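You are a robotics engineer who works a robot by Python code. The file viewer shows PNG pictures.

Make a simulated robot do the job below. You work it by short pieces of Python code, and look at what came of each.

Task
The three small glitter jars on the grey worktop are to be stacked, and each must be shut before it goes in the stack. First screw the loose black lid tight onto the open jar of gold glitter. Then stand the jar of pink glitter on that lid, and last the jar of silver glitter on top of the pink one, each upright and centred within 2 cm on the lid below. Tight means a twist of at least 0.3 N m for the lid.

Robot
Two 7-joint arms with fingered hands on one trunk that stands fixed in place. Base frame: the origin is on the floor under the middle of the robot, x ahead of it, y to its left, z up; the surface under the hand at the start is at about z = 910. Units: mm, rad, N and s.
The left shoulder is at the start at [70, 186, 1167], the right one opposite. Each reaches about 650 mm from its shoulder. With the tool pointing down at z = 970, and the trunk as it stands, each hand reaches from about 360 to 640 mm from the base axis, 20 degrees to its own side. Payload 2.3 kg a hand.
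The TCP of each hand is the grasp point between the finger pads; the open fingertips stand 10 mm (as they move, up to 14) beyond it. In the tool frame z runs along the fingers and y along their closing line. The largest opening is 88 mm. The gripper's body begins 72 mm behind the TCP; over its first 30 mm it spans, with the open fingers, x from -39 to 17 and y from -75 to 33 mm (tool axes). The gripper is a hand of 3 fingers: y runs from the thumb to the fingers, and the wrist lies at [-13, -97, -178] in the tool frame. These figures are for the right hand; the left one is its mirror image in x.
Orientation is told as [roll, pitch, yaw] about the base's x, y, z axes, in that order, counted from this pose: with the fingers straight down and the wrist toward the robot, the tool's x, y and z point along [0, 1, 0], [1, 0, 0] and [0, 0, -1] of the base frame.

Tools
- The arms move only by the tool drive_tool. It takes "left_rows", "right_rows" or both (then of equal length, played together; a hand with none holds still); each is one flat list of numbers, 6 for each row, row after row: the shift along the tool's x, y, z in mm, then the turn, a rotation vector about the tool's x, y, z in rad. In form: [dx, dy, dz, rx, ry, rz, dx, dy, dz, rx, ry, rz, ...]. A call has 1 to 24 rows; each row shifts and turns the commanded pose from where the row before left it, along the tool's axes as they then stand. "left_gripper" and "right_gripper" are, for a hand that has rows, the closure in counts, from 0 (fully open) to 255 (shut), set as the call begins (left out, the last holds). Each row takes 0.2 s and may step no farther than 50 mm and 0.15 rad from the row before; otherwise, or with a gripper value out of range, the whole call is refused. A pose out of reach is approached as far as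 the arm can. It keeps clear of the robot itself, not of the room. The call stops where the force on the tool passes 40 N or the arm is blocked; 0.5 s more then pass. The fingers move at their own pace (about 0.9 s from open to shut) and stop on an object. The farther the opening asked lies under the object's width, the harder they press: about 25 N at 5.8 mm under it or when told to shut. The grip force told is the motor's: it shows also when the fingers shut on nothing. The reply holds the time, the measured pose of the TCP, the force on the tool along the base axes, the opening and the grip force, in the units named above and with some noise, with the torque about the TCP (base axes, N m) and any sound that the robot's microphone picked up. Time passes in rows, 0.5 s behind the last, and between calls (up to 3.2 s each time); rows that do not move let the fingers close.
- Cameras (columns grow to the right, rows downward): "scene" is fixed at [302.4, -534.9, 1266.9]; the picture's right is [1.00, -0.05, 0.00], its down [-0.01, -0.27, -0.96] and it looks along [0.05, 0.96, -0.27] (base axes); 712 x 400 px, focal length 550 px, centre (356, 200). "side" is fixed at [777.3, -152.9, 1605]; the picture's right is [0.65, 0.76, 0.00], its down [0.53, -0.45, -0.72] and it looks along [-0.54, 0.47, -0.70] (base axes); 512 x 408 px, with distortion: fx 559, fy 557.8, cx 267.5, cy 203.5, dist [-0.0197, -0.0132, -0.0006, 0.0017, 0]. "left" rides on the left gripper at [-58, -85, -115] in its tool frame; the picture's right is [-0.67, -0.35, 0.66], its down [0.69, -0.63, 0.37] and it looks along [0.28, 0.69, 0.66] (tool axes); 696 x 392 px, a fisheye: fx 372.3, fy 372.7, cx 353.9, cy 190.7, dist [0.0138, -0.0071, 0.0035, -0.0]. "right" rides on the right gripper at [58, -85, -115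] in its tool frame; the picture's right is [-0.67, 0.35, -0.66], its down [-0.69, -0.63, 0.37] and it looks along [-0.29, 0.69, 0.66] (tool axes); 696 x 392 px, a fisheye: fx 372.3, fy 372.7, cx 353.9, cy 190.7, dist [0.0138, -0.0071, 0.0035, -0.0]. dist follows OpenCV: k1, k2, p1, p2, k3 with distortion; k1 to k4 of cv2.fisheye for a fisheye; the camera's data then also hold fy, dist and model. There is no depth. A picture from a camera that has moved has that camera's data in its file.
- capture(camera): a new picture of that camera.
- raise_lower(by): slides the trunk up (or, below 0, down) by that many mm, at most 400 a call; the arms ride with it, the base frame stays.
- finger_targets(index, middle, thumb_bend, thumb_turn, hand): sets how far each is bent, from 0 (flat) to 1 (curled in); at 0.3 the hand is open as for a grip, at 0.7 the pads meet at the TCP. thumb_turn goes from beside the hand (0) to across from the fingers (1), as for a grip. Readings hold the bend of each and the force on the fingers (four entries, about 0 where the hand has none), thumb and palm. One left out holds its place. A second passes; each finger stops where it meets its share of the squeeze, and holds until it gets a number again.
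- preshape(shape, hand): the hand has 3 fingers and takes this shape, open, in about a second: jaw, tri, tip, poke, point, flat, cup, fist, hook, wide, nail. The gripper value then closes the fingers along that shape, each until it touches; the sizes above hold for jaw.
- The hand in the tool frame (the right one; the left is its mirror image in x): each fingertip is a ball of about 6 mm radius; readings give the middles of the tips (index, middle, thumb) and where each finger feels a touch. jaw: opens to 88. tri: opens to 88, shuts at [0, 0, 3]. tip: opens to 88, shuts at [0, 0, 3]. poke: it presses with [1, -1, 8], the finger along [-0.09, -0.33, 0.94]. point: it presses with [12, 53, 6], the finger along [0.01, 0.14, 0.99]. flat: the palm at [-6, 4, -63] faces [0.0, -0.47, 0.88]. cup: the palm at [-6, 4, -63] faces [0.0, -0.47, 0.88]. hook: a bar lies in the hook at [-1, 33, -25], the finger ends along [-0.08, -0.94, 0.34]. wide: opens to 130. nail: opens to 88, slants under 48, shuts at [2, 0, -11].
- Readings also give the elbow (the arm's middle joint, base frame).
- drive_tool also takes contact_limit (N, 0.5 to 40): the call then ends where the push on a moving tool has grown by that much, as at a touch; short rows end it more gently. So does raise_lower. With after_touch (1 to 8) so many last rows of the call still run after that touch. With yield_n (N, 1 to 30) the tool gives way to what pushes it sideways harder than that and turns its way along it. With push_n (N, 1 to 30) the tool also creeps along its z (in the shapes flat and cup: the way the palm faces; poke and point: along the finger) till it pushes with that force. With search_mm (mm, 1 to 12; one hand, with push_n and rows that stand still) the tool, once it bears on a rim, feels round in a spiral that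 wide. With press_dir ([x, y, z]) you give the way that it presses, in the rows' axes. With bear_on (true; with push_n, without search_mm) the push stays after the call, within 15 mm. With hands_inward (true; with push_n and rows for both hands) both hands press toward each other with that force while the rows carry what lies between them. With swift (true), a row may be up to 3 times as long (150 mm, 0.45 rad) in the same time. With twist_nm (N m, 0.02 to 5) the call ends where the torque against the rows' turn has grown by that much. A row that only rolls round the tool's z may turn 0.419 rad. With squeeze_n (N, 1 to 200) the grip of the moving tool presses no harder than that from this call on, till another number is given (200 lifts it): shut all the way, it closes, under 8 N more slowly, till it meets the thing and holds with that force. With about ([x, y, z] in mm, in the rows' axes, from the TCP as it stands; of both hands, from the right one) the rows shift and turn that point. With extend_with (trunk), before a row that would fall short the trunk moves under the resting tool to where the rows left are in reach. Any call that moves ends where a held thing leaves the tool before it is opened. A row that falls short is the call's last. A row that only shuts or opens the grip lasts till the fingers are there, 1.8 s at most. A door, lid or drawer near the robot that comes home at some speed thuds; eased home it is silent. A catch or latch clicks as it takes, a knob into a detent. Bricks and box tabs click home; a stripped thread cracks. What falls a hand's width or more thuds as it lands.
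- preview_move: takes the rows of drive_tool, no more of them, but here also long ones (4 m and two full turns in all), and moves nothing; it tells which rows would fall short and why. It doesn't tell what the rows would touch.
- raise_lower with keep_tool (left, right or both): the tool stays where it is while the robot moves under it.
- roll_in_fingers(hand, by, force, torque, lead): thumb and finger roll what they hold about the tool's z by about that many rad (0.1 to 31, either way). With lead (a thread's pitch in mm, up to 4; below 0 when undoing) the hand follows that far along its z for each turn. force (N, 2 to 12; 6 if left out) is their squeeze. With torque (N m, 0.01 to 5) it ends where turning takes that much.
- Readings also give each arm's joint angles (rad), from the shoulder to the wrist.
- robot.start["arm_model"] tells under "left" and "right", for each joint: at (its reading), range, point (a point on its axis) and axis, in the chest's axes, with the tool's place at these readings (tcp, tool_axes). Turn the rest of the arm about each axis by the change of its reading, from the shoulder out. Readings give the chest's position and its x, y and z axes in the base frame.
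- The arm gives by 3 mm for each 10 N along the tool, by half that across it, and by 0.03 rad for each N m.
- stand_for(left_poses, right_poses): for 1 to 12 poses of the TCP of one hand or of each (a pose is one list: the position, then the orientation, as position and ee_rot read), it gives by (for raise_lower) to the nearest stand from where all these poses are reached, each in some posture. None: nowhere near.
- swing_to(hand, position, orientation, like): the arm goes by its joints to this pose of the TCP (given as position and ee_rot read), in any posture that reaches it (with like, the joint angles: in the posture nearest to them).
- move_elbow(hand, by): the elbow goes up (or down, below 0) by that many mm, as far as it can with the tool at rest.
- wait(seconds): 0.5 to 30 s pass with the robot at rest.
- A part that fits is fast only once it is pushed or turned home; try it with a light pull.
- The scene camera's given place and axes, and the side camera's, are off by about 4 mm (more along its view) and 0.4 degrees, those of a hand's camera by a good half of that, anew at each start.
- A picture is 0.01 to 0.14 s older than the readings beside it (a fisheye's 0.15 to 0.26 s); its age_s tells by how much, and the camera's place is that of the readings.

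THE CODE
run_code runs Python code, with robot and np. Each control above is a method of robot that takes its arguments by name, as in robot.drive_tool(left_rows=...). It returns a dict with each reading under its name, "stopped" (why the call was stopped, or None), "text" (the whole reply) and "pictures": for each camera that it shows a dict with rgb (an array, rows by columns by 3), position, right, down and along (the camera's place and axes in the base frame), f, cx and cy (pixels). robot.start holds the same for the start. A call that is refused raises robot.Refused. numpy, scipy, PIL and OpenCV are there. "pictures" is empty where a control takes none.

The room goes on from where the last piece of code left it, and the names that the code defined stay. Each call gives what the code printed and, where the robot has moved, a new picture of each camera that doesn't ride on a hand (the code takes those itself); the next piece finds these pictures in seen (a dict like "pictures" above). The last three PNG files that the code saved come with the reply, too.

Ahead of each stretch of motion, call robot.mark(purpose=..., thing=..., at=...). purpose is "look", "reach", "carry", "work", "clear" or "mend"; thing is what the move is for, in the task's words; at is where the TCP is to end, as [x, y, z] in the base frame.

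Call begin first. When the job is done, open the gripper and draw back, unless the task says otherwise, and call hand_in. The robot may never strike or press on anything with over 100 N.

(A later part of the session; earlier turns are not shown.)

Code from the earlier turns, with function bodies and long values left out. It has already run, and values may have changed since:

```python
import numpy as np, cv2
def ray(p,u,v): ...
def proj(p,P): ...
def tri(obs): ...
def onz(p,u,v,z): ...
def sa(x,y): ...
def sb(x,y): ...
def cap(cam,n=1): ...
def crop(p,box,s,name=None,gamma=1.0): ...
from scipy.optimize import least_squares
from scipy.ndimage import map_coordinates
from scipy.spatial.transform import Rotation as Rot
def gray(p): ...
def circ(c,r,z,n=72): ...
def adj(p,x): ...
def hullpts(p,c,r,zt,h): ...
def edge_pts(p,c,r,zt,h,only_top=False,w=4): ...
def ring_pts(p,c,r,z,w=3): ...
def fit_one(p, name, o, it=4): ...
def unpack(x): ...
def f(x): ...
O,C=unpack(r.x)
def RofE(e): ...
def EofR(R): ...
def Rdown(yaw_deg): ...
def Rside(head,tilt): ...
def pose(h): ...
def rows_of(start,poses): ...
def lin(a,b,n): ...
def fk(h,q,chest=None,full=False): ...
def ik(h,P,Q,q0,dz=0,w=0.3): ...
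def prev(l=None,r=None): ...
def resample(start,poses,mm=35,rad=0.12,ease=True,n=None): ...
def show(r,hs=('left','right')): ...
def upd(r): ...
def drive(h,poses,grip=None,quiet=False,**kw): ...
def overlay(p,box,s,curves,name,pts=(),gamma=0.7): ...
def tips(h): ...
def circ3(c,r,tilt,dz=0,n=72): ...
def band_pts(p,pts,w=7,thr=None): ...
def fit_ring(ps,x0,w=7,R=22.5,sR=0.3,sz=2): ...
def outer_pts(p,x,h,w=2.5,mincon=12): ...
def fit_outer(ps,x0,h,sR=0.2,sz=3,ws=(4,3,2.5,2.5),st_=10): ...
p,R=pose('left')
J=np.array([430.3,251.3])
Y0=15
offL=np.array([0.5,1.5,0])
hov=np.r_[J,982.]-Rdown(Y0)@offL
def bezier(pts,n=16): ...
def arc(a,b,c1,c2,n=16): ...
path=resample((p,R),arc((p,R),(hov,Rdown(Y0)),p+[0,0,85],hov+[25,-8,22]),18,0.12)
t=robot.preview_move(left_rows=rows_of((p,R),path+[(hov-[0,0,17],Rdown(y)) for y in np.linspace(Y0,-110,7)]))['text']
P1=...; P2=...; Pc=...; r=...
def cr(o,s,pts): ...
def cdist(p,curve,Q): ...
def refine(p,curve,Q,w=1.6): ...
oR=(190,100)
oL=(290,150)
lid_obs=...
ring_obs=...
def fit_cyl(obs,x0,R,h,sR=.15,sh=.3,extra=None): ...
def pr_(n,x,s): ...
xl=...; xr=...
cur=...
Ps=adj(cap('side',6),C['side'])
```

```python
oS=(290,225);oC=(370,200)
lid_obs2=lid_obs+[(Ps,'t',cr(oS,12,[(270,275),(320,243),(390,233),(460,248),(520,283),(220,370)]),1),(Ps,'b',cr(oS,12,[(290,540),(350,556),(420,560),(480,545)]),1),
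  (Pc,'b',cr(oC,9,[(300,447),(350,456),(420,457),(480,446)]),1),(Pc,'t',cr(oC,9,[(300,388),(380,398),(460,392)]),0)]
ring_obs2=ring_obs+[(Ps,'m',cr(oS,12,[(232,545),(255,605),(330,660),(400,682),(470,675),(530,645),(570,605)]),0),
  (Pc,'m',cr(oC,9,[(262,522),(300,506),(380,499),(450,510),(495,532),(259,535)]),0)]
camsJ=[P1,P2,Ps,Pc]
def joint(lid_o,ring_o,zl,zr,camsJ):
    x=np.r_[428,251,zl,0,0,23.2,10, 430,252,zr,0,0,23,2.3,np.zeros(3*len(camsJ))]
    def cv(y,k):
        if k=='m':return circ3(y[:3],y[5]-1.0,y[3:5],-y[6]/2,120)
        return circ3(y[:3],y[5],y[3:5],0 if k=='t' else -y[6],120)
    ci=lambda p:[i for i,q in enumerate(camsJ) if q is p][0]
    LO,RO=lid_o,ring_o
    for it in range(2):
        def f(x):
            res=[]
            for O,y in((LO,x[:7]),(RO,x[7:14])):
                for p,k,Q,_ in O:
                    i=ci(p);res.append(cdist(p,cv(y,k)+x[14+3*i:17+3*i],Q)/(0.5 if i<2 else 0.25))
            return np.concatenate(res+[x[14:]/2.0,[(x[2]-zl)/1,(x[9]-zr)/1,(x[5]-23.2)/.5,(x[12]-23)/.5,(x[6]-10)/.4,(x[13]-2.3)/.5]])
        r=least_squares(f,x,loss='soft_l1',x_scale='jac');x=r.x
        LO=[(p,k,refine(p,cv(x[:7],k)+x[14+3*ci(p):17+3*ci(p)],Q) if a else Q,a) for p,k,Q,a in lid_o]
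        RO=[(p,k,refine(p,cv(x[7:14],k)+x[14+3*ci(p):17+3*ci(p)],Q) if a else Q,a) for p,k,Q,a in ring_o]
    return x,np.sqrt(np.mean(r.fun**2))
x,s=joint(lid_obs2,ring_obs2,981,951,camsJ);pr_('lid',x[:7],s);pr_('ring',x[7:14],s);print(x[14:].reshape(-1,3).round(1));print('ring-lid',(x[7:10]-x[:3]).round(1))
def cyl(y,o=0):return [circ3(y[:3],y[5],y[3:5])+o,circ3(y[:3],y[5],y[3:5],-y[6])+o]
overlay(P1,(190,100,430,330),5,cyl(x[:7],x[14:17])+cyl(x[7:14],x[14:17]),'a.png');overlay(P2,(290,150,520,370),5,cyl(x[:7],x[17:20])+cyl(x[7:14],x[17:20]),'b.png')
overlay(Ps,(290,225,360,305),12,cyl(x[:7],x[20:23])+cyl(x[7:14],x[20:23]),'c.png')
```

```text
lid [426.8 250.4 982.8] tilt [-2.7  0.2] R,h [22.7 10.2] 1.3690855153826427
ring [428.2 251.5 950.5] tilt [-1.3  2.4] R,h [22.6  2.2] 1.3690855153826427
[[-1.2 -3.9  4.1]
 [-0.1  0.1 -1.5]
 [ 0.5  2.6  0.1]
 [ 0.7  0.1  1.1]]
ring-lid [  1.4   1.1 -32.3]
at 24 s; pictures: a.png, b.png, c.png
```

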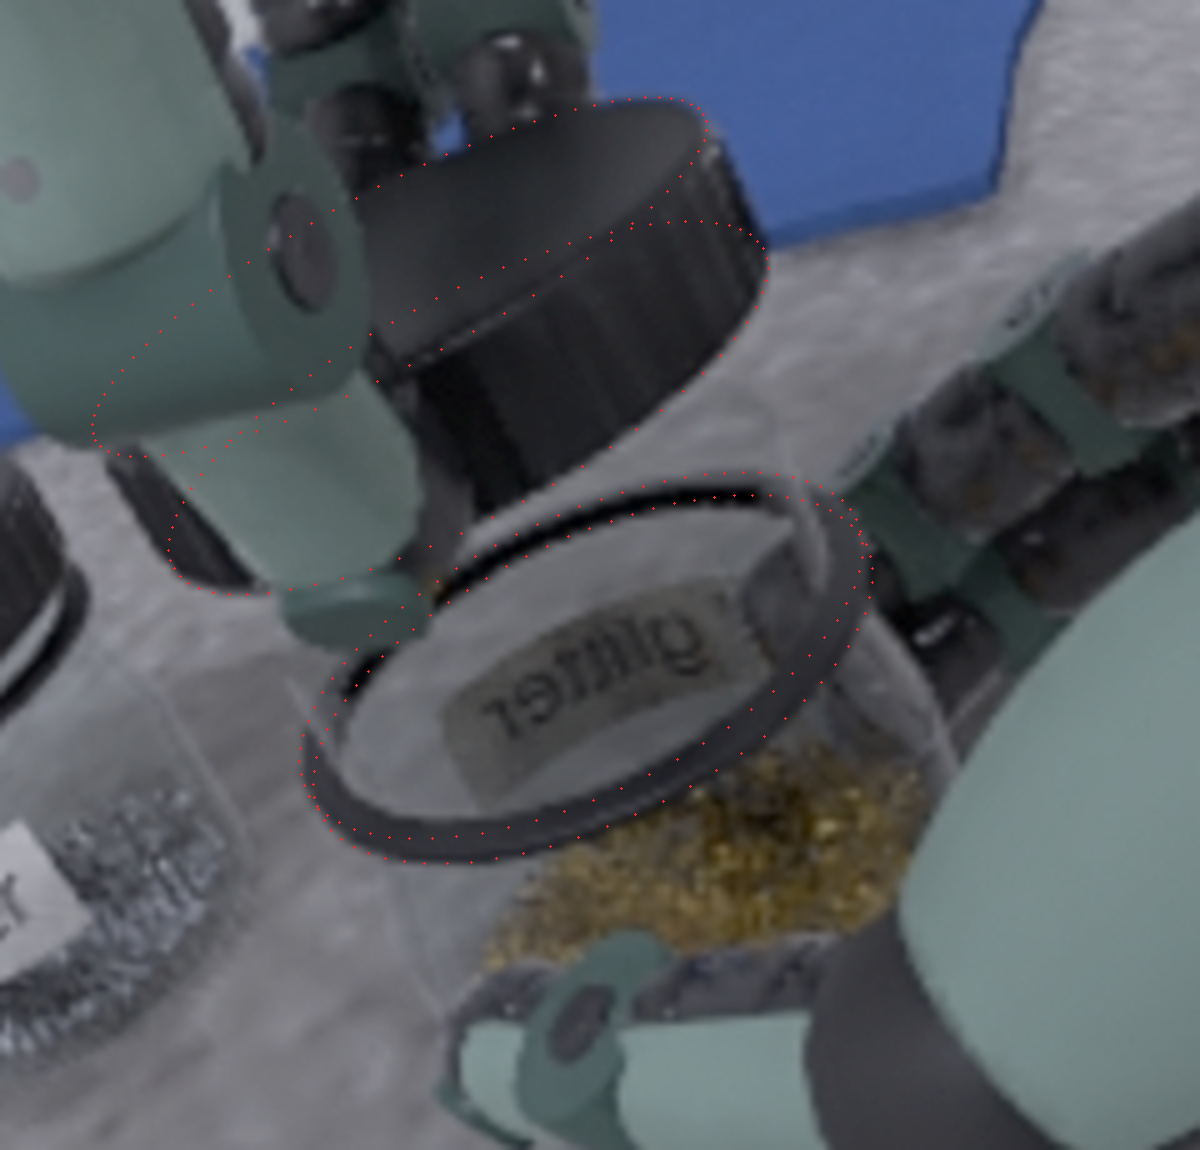

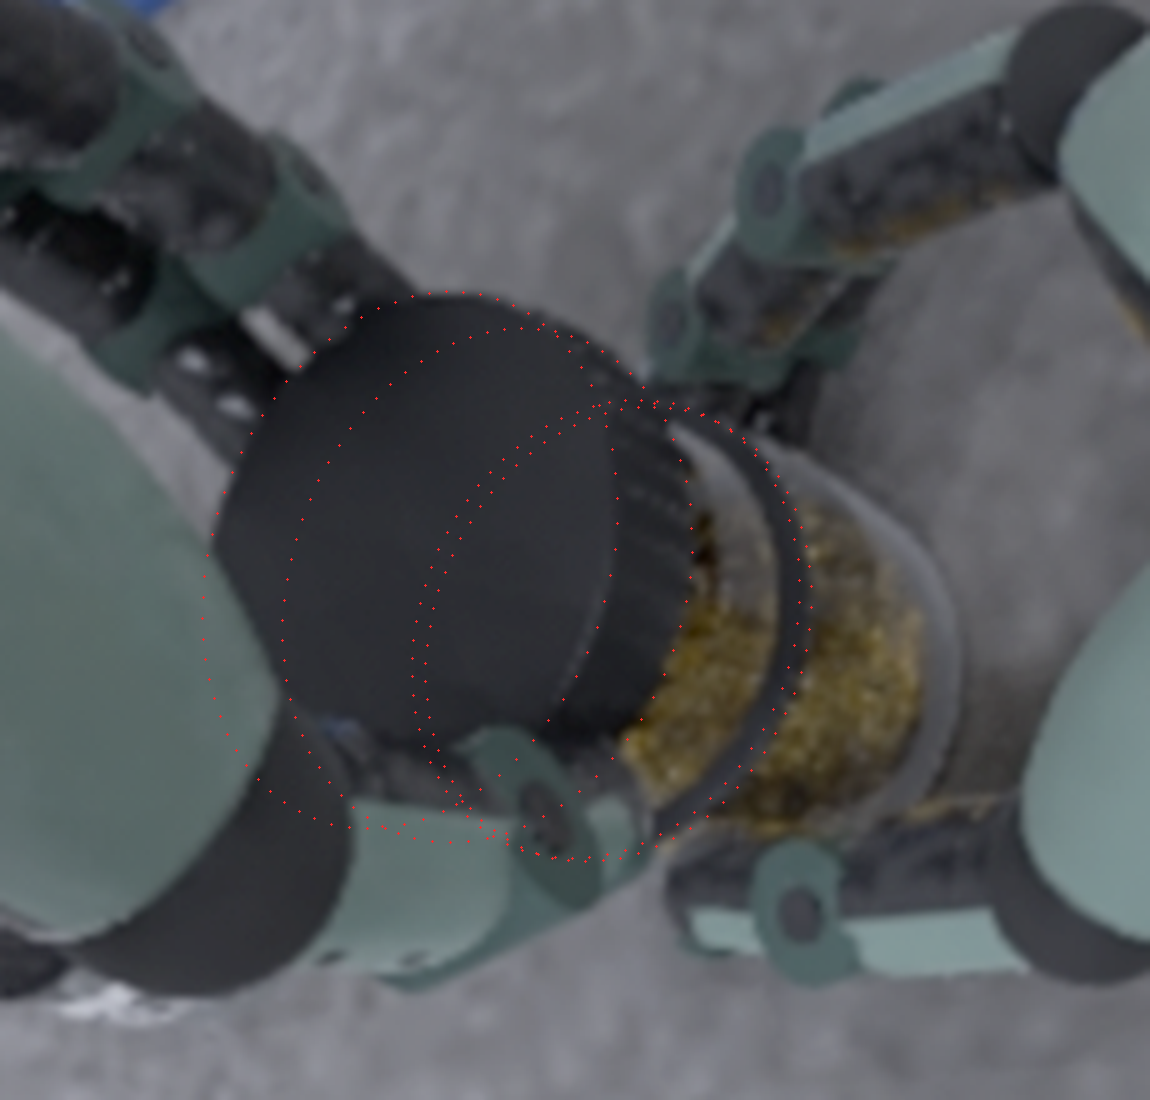

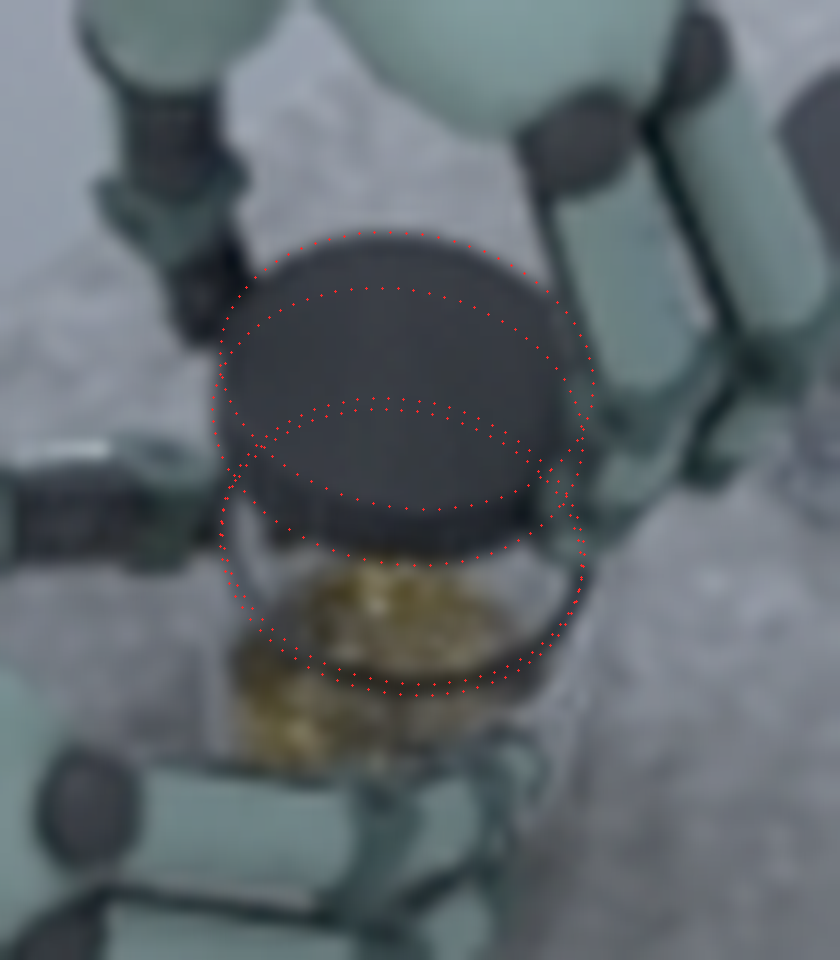

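```python
p,R=pose('left')
Rc=Rot.from_rotvec(np.radians([1.8,0.6,0])).as_matrix()
piv=p+[0,0.3,-8.5]
p1=piv+Rc@(p-piv)+[1.5,1.6,0];R1=Rc@R
path=[(p1-[0,0,dz],R1) for dz in (2.5,5,7,9,11,12.5,14,15.5,17,18.5,20)]
r=drive('left',path,contact_limit=3);print(r['right_ft_force'],r['right_position'])
P1=cap('right',4);P2=cap('left',4)
crop(P1,(190,100,430,330),5,'a.png',0.7);crop(P2,(290,150,520,370),5,'b.png',0.7)
Pc=adj(cap('scene',4),C['scene']);overlay(Pc,(370,200,480,300),9,[],'c.png')
```

```text
t 26.8 stopped stopped in row 10 (left hand): the force on the tool changed by as much as was asked; the commanded pose now lies on the row's line, as far along as the tool got
   left_position: [430.8, 250.3, 964.5]
   left_ee_rot: [0.035, -0.005, 0.259]
   left_ft_force: [0.3, 0.9, -0.7]
   left_torque: [0.0, -0.04, -0.03]
   left_finger_gap: 39.4
   left_grip_force: 12.5
   left_shape: jaw
   left_bend: [0.52, 0.51, 0.53, 1.0]
   left_finger forces: [7.5, 5.2, 0.1, 0.1, 11.8, 0.1]
   left_fingertips: [[-5.8, 26.9, 3.3], [10.2, 28.1, 2.5], [0.0, -25.6, 2.5]]
   left_touch: [[-4.4, 24.5, 2.9], [8.1, 24.0, 2.4], [1.6, -21.6, 2.7]]
   left_joint angles: [2.375, -0.244, -0.384, 2.073, -0.707, 0.37, 1.023]
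   left_elbow: [240.8, 139.3, 1313.4]
   left joints allow a turn about the tool's z of: [2.269, -0.175]
   trunk travel left (down, up): [-725.0, 115.0]
   chest position: [5.0, 2.7, 1167.6]
   stopped in row 10 (left hand): the force on the tool changed by as much as was asked; the commanded pose now lies on the row's line, as far along as the tool got
[-1.3, -1.4, 3.6] [434.1, 246.1, 930.7]
at 27 s; pictures: scene, side, a.png, b.png, c.png
```

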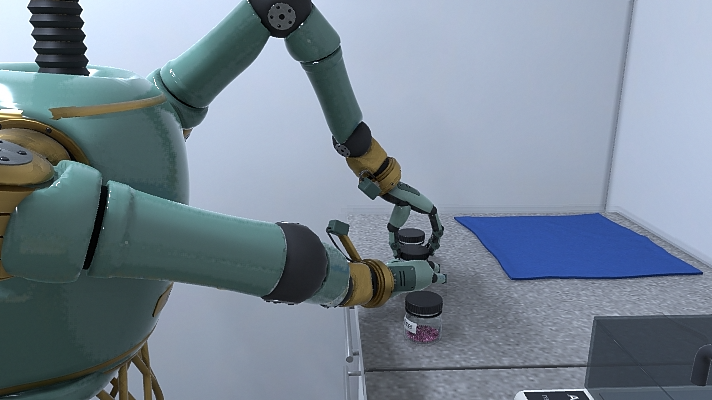

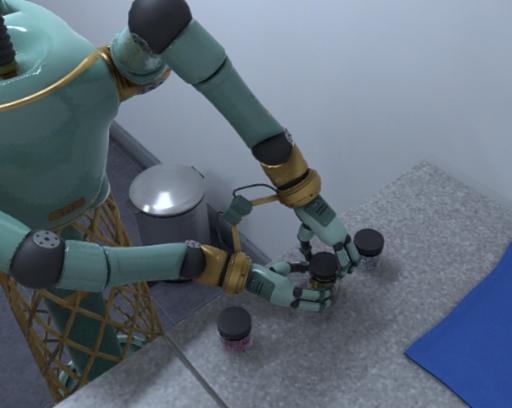

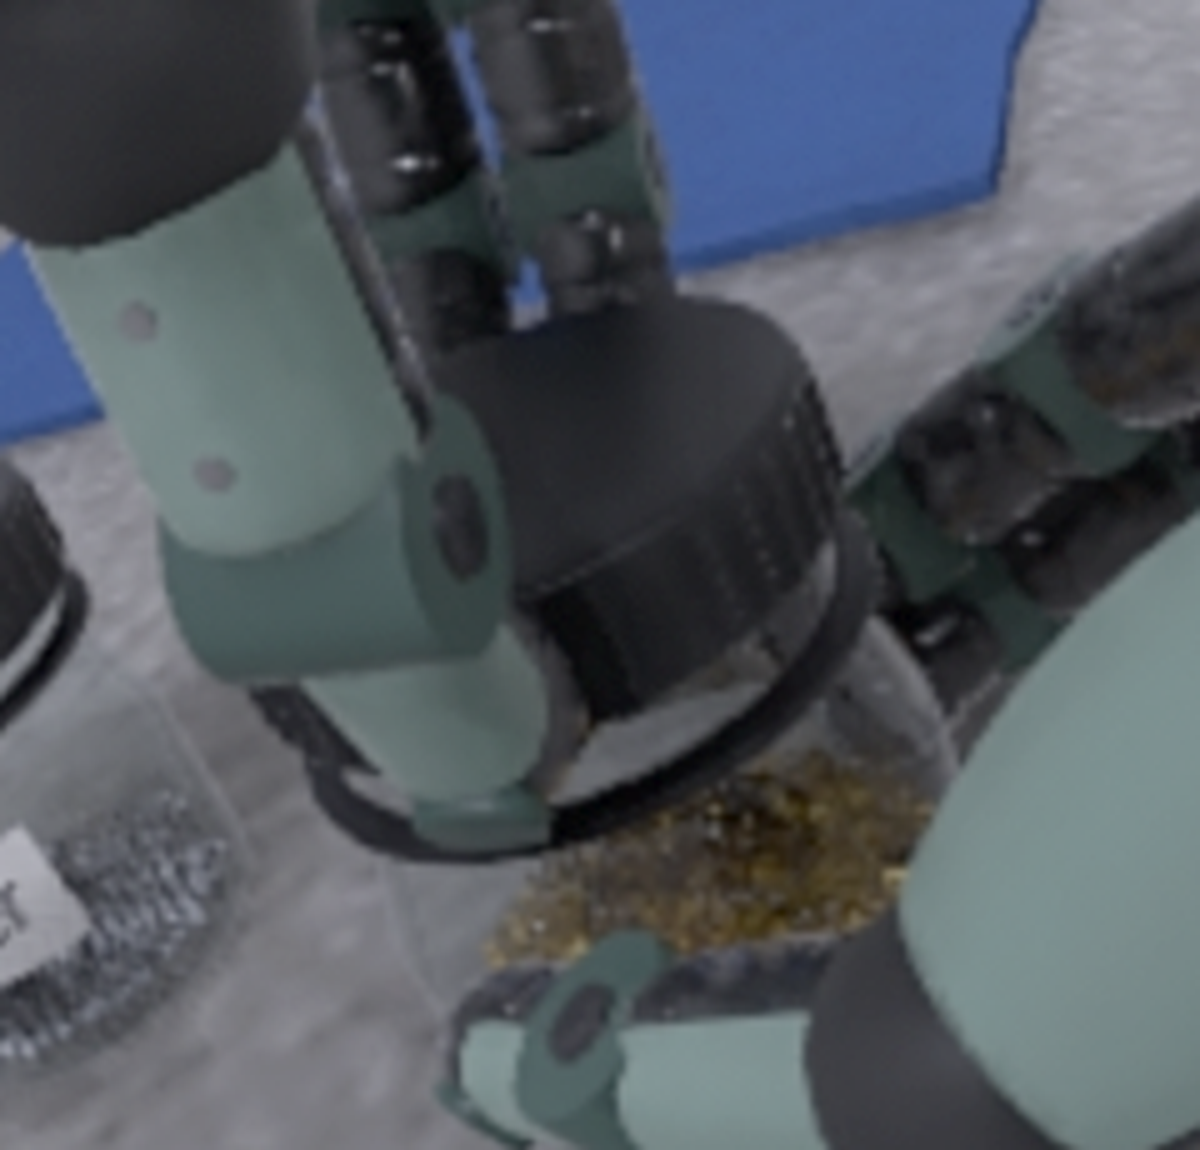

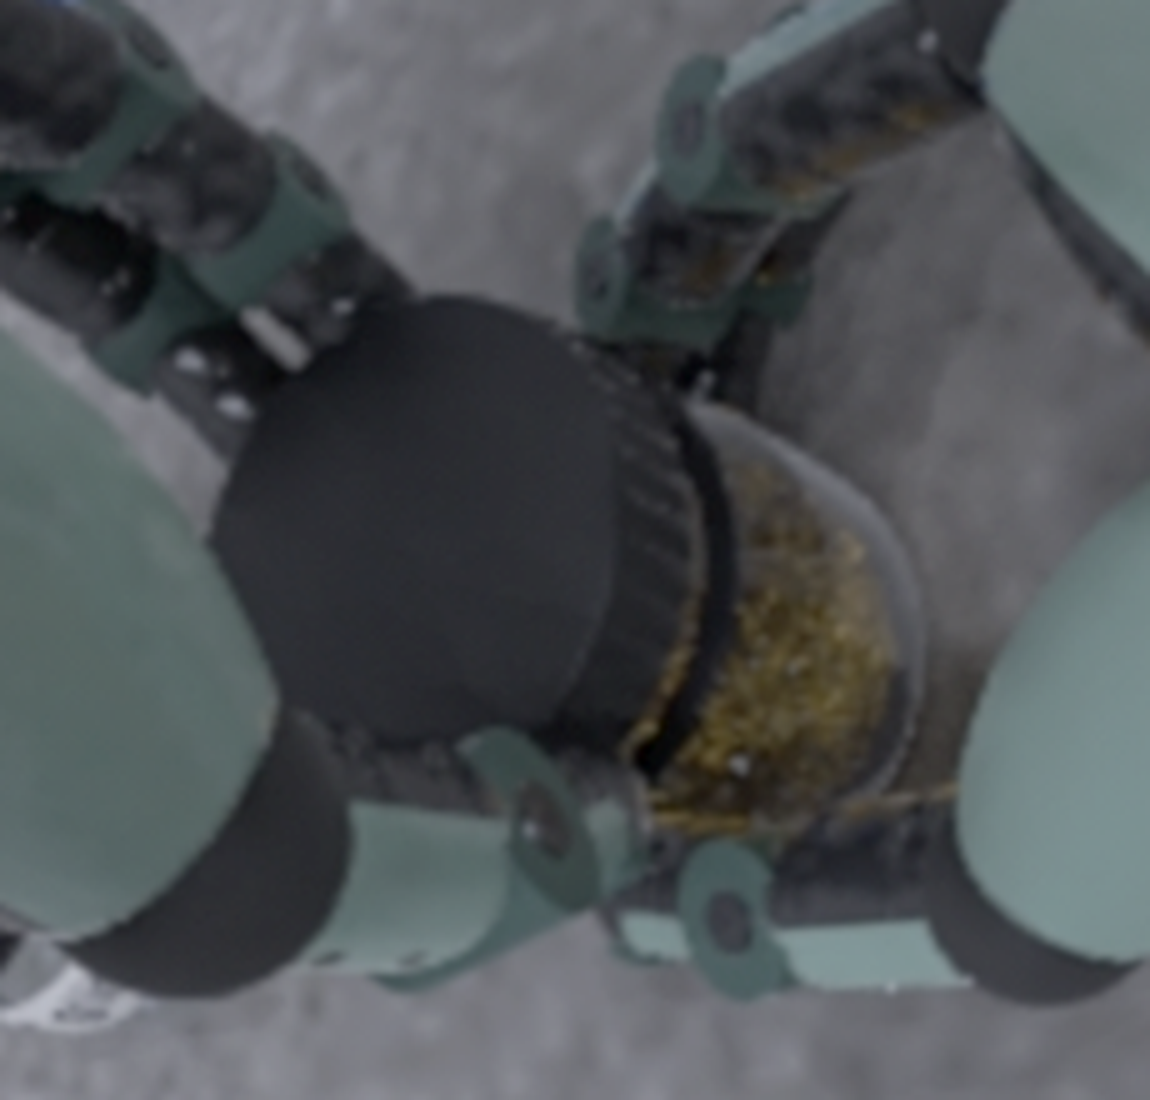

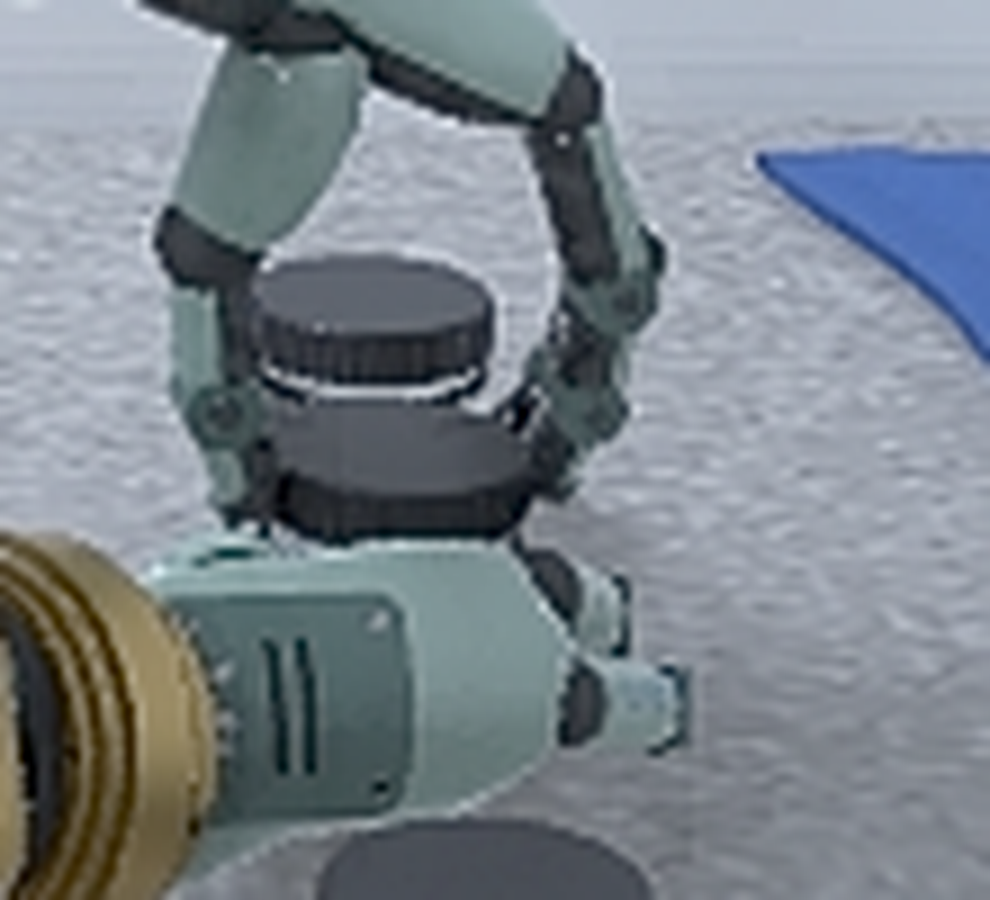

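```python
def turn_path(h,deg,off=(0.3,0.6,0),step=0.14,dz=0,ease=True):
    p,R=pose(h);c=p+R@np.array(off);n=int(np.ceil(abs(np.radians(deg))/step+(1 if ease else 0)))
    w=np.ones(n)
    if ease and n>3:w[0]=.5;w[-1]=.5
    out=[]
    for u in np.cumsum(w)/w.sum():
        Rz=Rot.from_rotvec([0,0,np.radians(deg)*u]).as_matrix();out.append((c+Rz@(p-c)+[0,0,dz*u],Rz@R))
    return out
path=turn_path('left',-123)
t=robot.preview_move(left_rows=rows_of(pose('left'),path))['text'];print(len(path),t)
if 'every row' in t:
    robot.mark(purpose='work',thing='loose black lid',at=[431,251,963])
    r=drive('left',path,push_n=4,twist_nm=0.25);print(r['right_ft_force'],r['right_torque'],r['right_position'],r['right_finger forces'])
    P1=cap('right',4);P2=cap('left',4)
    crop(P1,(190,100,430,330),5,'a.png',0.7);crop(P2,(290,150,520,370),5,'b.png',0.7)
```

```text
17 every row is in reach
left fingertips at the last pose, as now bent (base frame): [[417.0, 227.0, 962.0], [432.0, 223.0, 963.0], [438.0, 275.0, 963.0]]
t 30.7 stopped None
   left_position: [430.7, 251.8, 962.9]
   left_ee_rot: [0.027, -0.009, -1.883]
   left_ft_force: [-0.2, 1.4, 3.8]
   left_torque: [0.01, 0.01, 0.05]
   left_finger_gap: 39.6
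   left_grip_force: 11.5
   left_shape: jaw
   left_bend: [0.52, 0.52, 0.53, 1.0]
   left_finger forces: [6.0, 5.0, 0.0, 0.0, 12.0, 0.1]
   left_fingertips: [[-5.1, 24.8, 2.9], [9.0, 26.4, 3.0], [-0.2, -25.4, 1.3]]
   left_touch: [[-4.0, 22.8, 3.2], [8.9, 22.2, 2.6], [0.7, -21.8, 1.2]]
   left_joint angles: [1.873, 0.239, -0.426, 0.78, -2.328, 1.623, 0.637]
   left_elbow: [285.6, 249.5, 1211.6]
   left joints allow a turn about the tool's z of: [0.175, -2.443]
   trunk travel left (down, up): [-725.0, 115.0]
   chest position: [4.9, 2.8, 1167.7]
[2.0, -1.5, 2.4] [-0.05, -0.01, -0.08] [434.5, 246.1, 930.8] [18.3, 11.9, 0.0, 0.1, 26.8, 0.0]
at 31 s; pictures: scene, side, a.png, b.png
```

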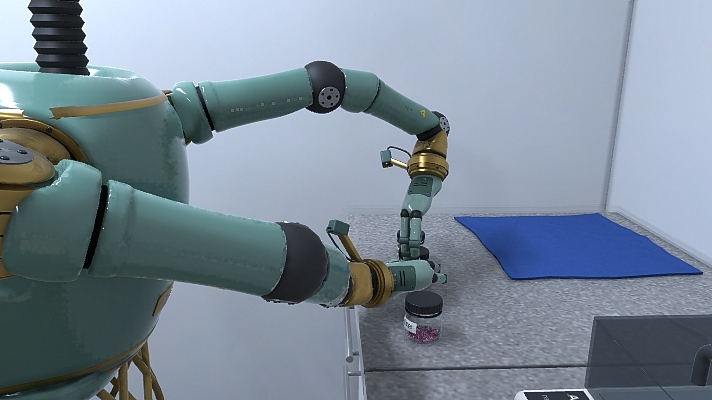

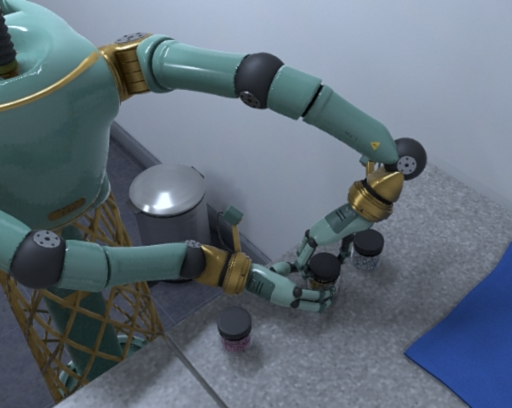

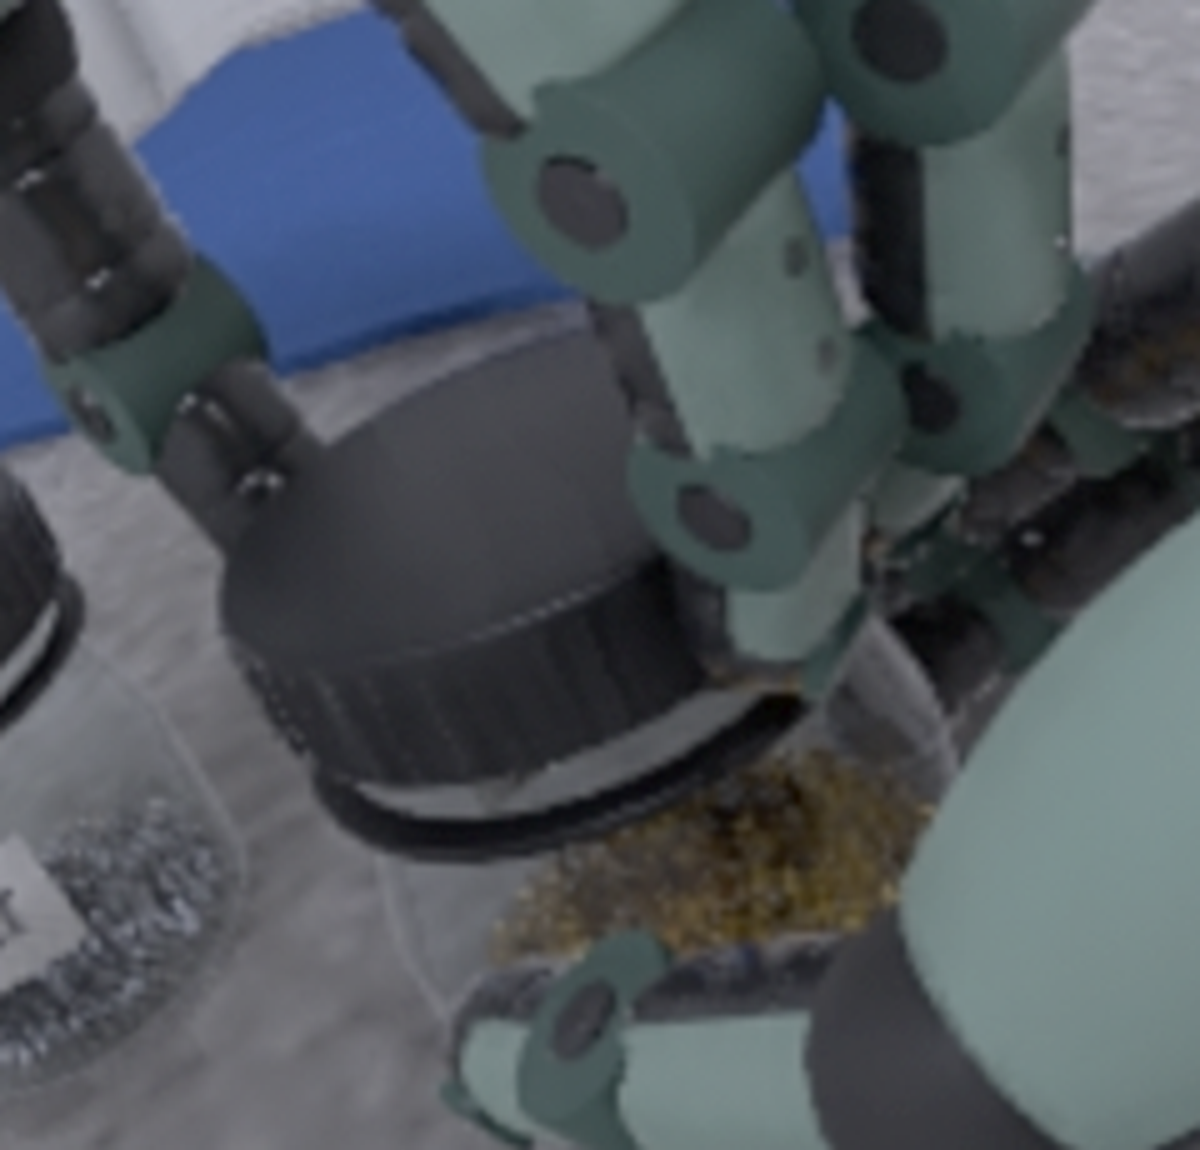

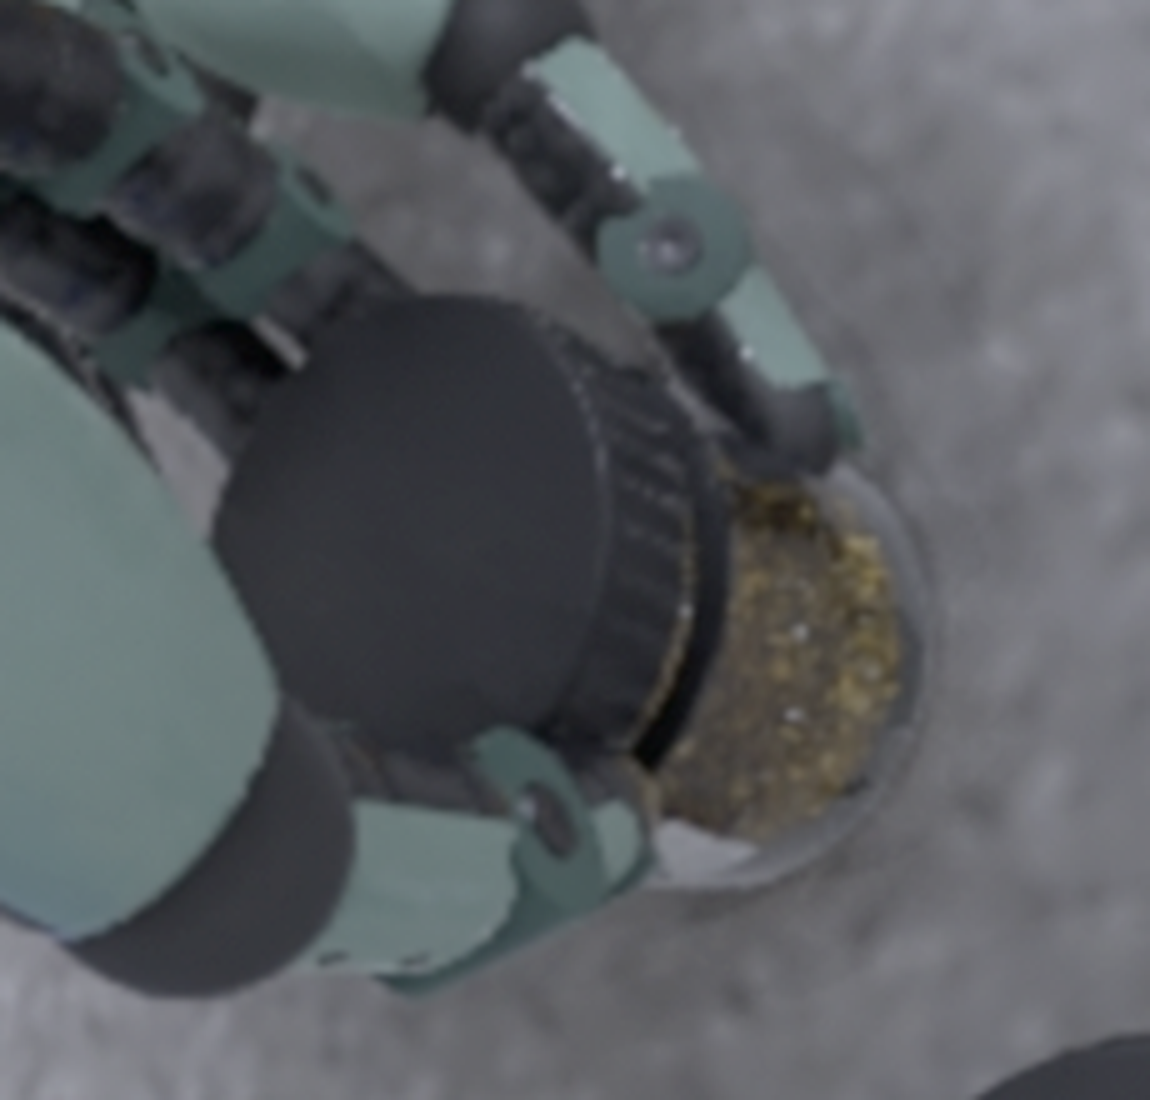

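```python
Jc=np.array([430.8,251.0])
def windback(z,yaw=15,grip=86):
    p,R=pose('left');y0=np.degrees(EofR(R)[2]);pu=np.r_[Jc,z+2.0]
    n=int(np.ceil(np.radians(yaw-y0)/0.26))+1;w=np.ones(n);w[0]=w[-1]=.5
    rows=[0.]*12+rows_of((p,R),[(pu,Rdown(y0))])
    for u in w/w.sum(): rows+=[0,0,0,0,0,-float(np.radians(yaw-y0)*u)]
    rows+=[0,0,2.0,0,0,0]
    t=robot.preview_move(left_rows=rows)['text'];print(len(rows)//6,t)
    if 'every row' not in t:return None
    r=upd(robot.drive_tool(left_rows=rows,left_gripper=grip));show(r,('left',));return r
robot.mark(purpose='work',thing='loose black lid',at=[431,251,962])
r=windback(962.5)
P1=cap('right',4);P2=cap('left',4)
crop(P1,(190,100,430,330),5,'a.png',0.7);crop(P2,(290,150,520,370),5,'b.png',0.7)
```

```text
14 every row is in reach
left fingertips at the last pose, as now bent (base frame): [[457.0, 253.0, 958.0], [454.0, 266.0, 958.0], [406.0, 244.0, 959.0]]
t 35.5 stopped None
   left_position: [431.0, 251.3, 960.9]
   left_ee_rot: [-0.008, -0.004, 0.265]
   left_ft_force: [0.1, 0.2, 0.0]
   left_torque: [0.0, 0.05, 0.01]
   left_finger_gap: 57.2
   left_grip_force: 0.0
   left_shape: jaw
   left_bend: [0.44, 0.44, 0.44, 0.99]
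   left_finger forces: [0.0, 0.1, 0.0, 0.0, 0.0, 0.0]
   left_fingertips: [[-5.4, 35.9, 3.0], [9.7, 35.3, 2.8], [0.3, -36.4, 3.5]]
   left_joint angles: [2.368, -0.199, -0.38, 2.073, -0.698, 0.4, 1.002]
   left_elbow: [240.8, 149.8, 1313.6]
   left joints allow a turn about the tool's z of: [2.269, -0.175]
   trunk travel left (down, up): [-725.0, 115.0]
   chest position: [4.9, 2.1, 1167.4]
at 35 s; pictures: scene, side, a.png, b.png
```

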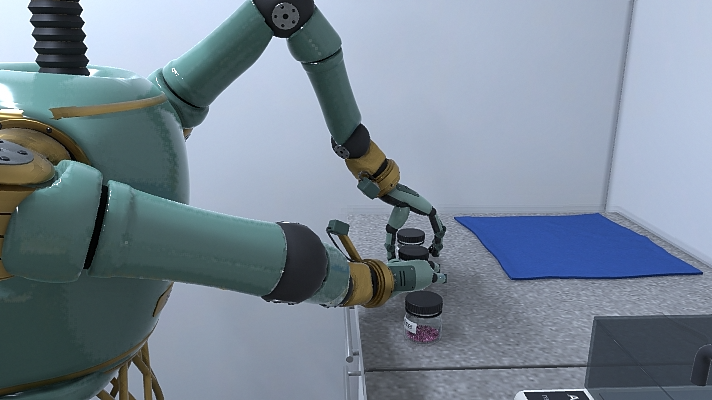

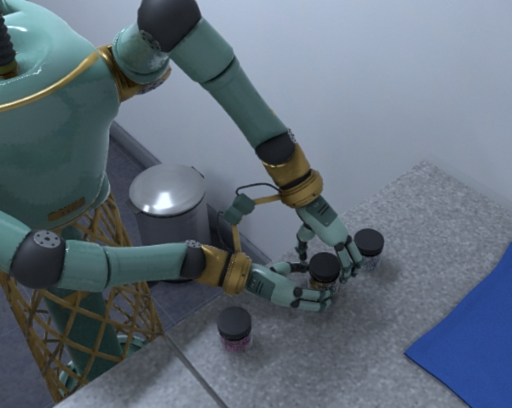

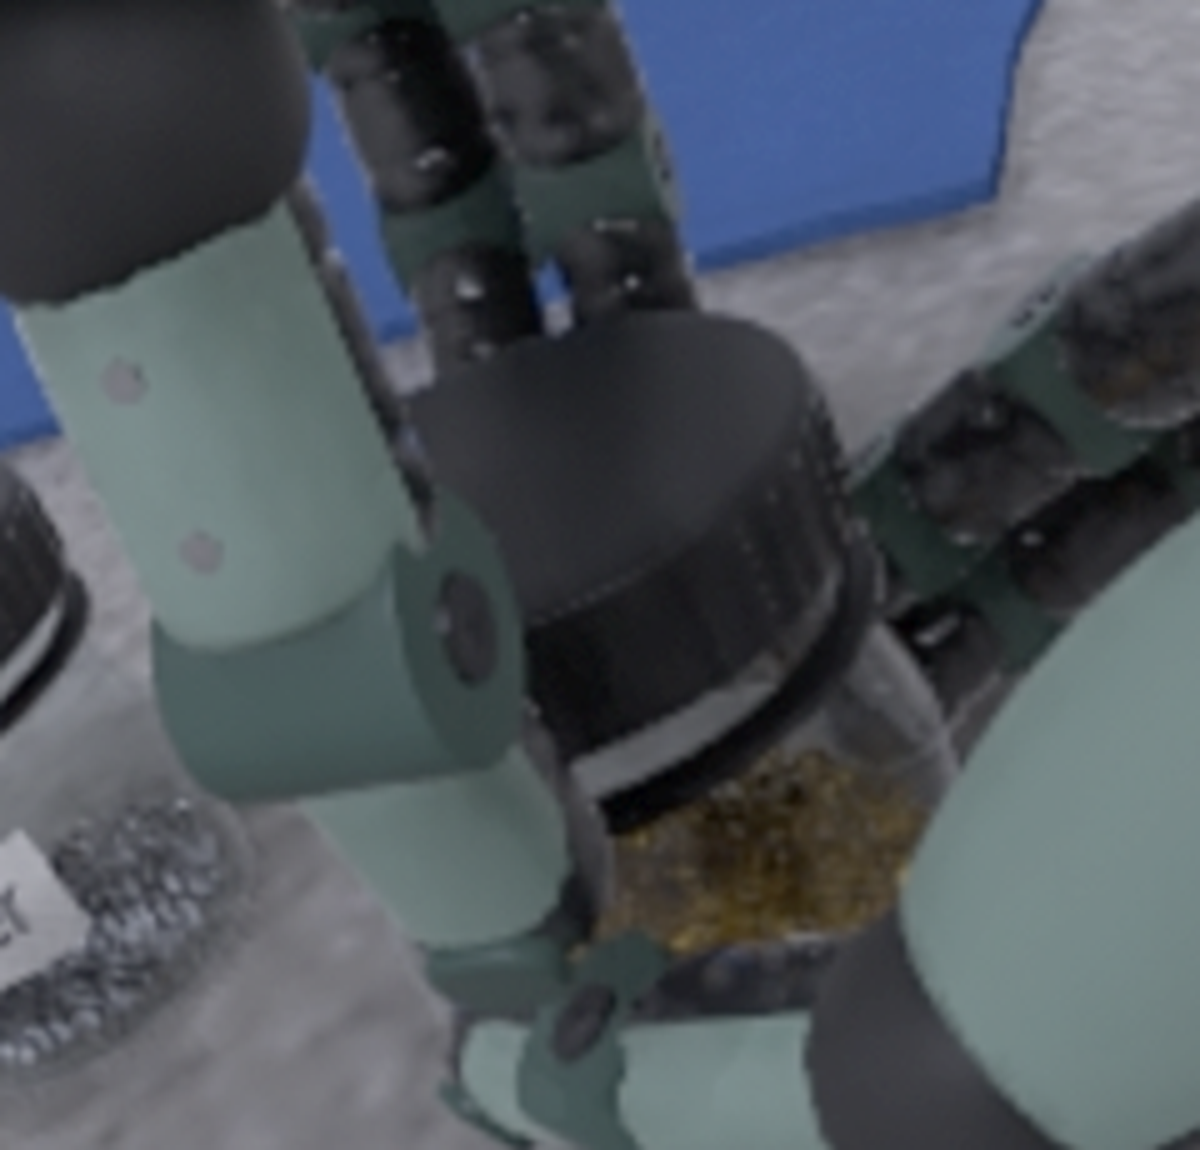

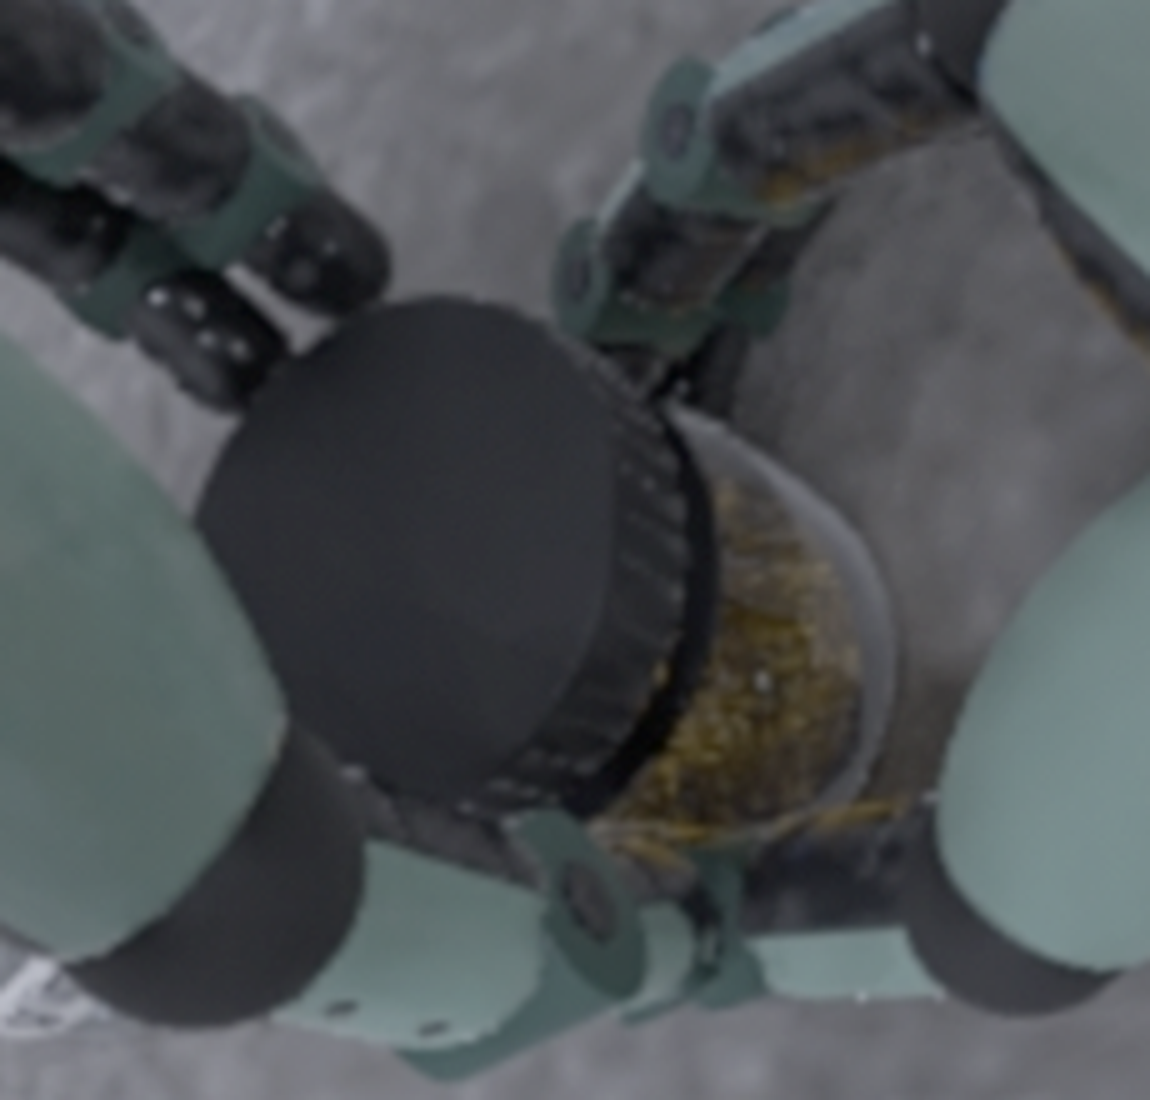

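```python
def regrip(sq=20,dz=0.7):
    r=upd(robot.drive_tool(left_rows=[0,0,-dz,0,0,0]+[0]*6*3,left_gripper=255,squeeze_n=sq));
    print('grip',r['left_finger forces'],r['left_ft_force'],r['left_torque'],r['left_position'],r.get('left_touch'),r['stopped']);return r
def rinfo(r):print('right',r['right_ft_force'],r['right_torque'],r['right_position'],r['right_finger forces'],r['right_fingertips'])
r=regrip();rinfo(r)
path=turn_path('left',-123,off=(0,0,0),step=0.14)
r=drive('left',path,push_n=3,twist_nm=0.2);rinfo(r)
P1=cap('right',4);P2=cap('left',4)
crop(P1,(190,100,430,330),5,'a.png',0.7);crop(P2,(290,150,520,370),5,'b.png',0.7)
```

```text
grip [12.0, 7.0, 0.1, 0.1, 18.2, 0.0] [1.6, -0.1, 0.3] [0.02, 0.01, 0.0] [431.4, 251.3, 960.9] [[-5.3, 21.5, 3.4], [8.7, 22.0, 2.5], [0.8, -21.7, 1.6]] None
right [-0.4, 0.7, 3.4] [-0.02, -0.04, 0.0] [434.2, 246.5, 930.7] [17.6, 11.0, 0.0, 0.1, 27.8, 0.0] [[2.8, 20.1, 3.3], [-10.5, 19.3, 2.1], [3.6, -29.2, 3.3]]
t 41.0 stopped None
   left_position: [430.4, 252.0, 959.2]
   left_ee_rot: [-0.012, 0.001, -1.885]
   left_ft_force: [-3.1, 0.7, 2.2]
   left_torque: [0.01, 0.05, 0.07]
   left_finger_gap: 36.0
   left_grip_force: 20.4
   left_shape: jaw
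   left_bend: [0.53, 0.53, 0.55, 1.0]
   left_finger forces: [12.6, 7.3, 0.0, 0.0, 19.8, 0.0]
   left_fingertips: [[-4.8, 24.2, 2.7], [9.2, 24.6, 2.9], [0.3, -26.0, 2.8]]
   left_touch: [[-3.9, 22.1, 3.3], [8.0, 22.1, 3.8], [0.3, -23.2, 2.6]]
   left_joint angles: [1.833, 0.239, -0.41, 0.705, -2.353, 1.651, 0.698]
   left_elbow: [289.3, 246.8, 1205.6]
   left joints allow a turn about the tool's z of: [0.0, -2.443]
   trunk travel left (down, up): [-725.0, 115.0]
   chest position: [5.0, 2.6, 1167.5]
right [3.4, -1.0, 4.0] [-0.02, 0.04, -0.08] [436.4, 245.1, 930.7] [19.1, 11.1, 0.0, 0.0, 26.3, 0.0] [[1.8, 19.7, 3.4], [-10.5, 19.3, 2.1], [4.9, -28.9, 3.4]]
at 41 s; pictures: scene, side, a.png, b.png
```

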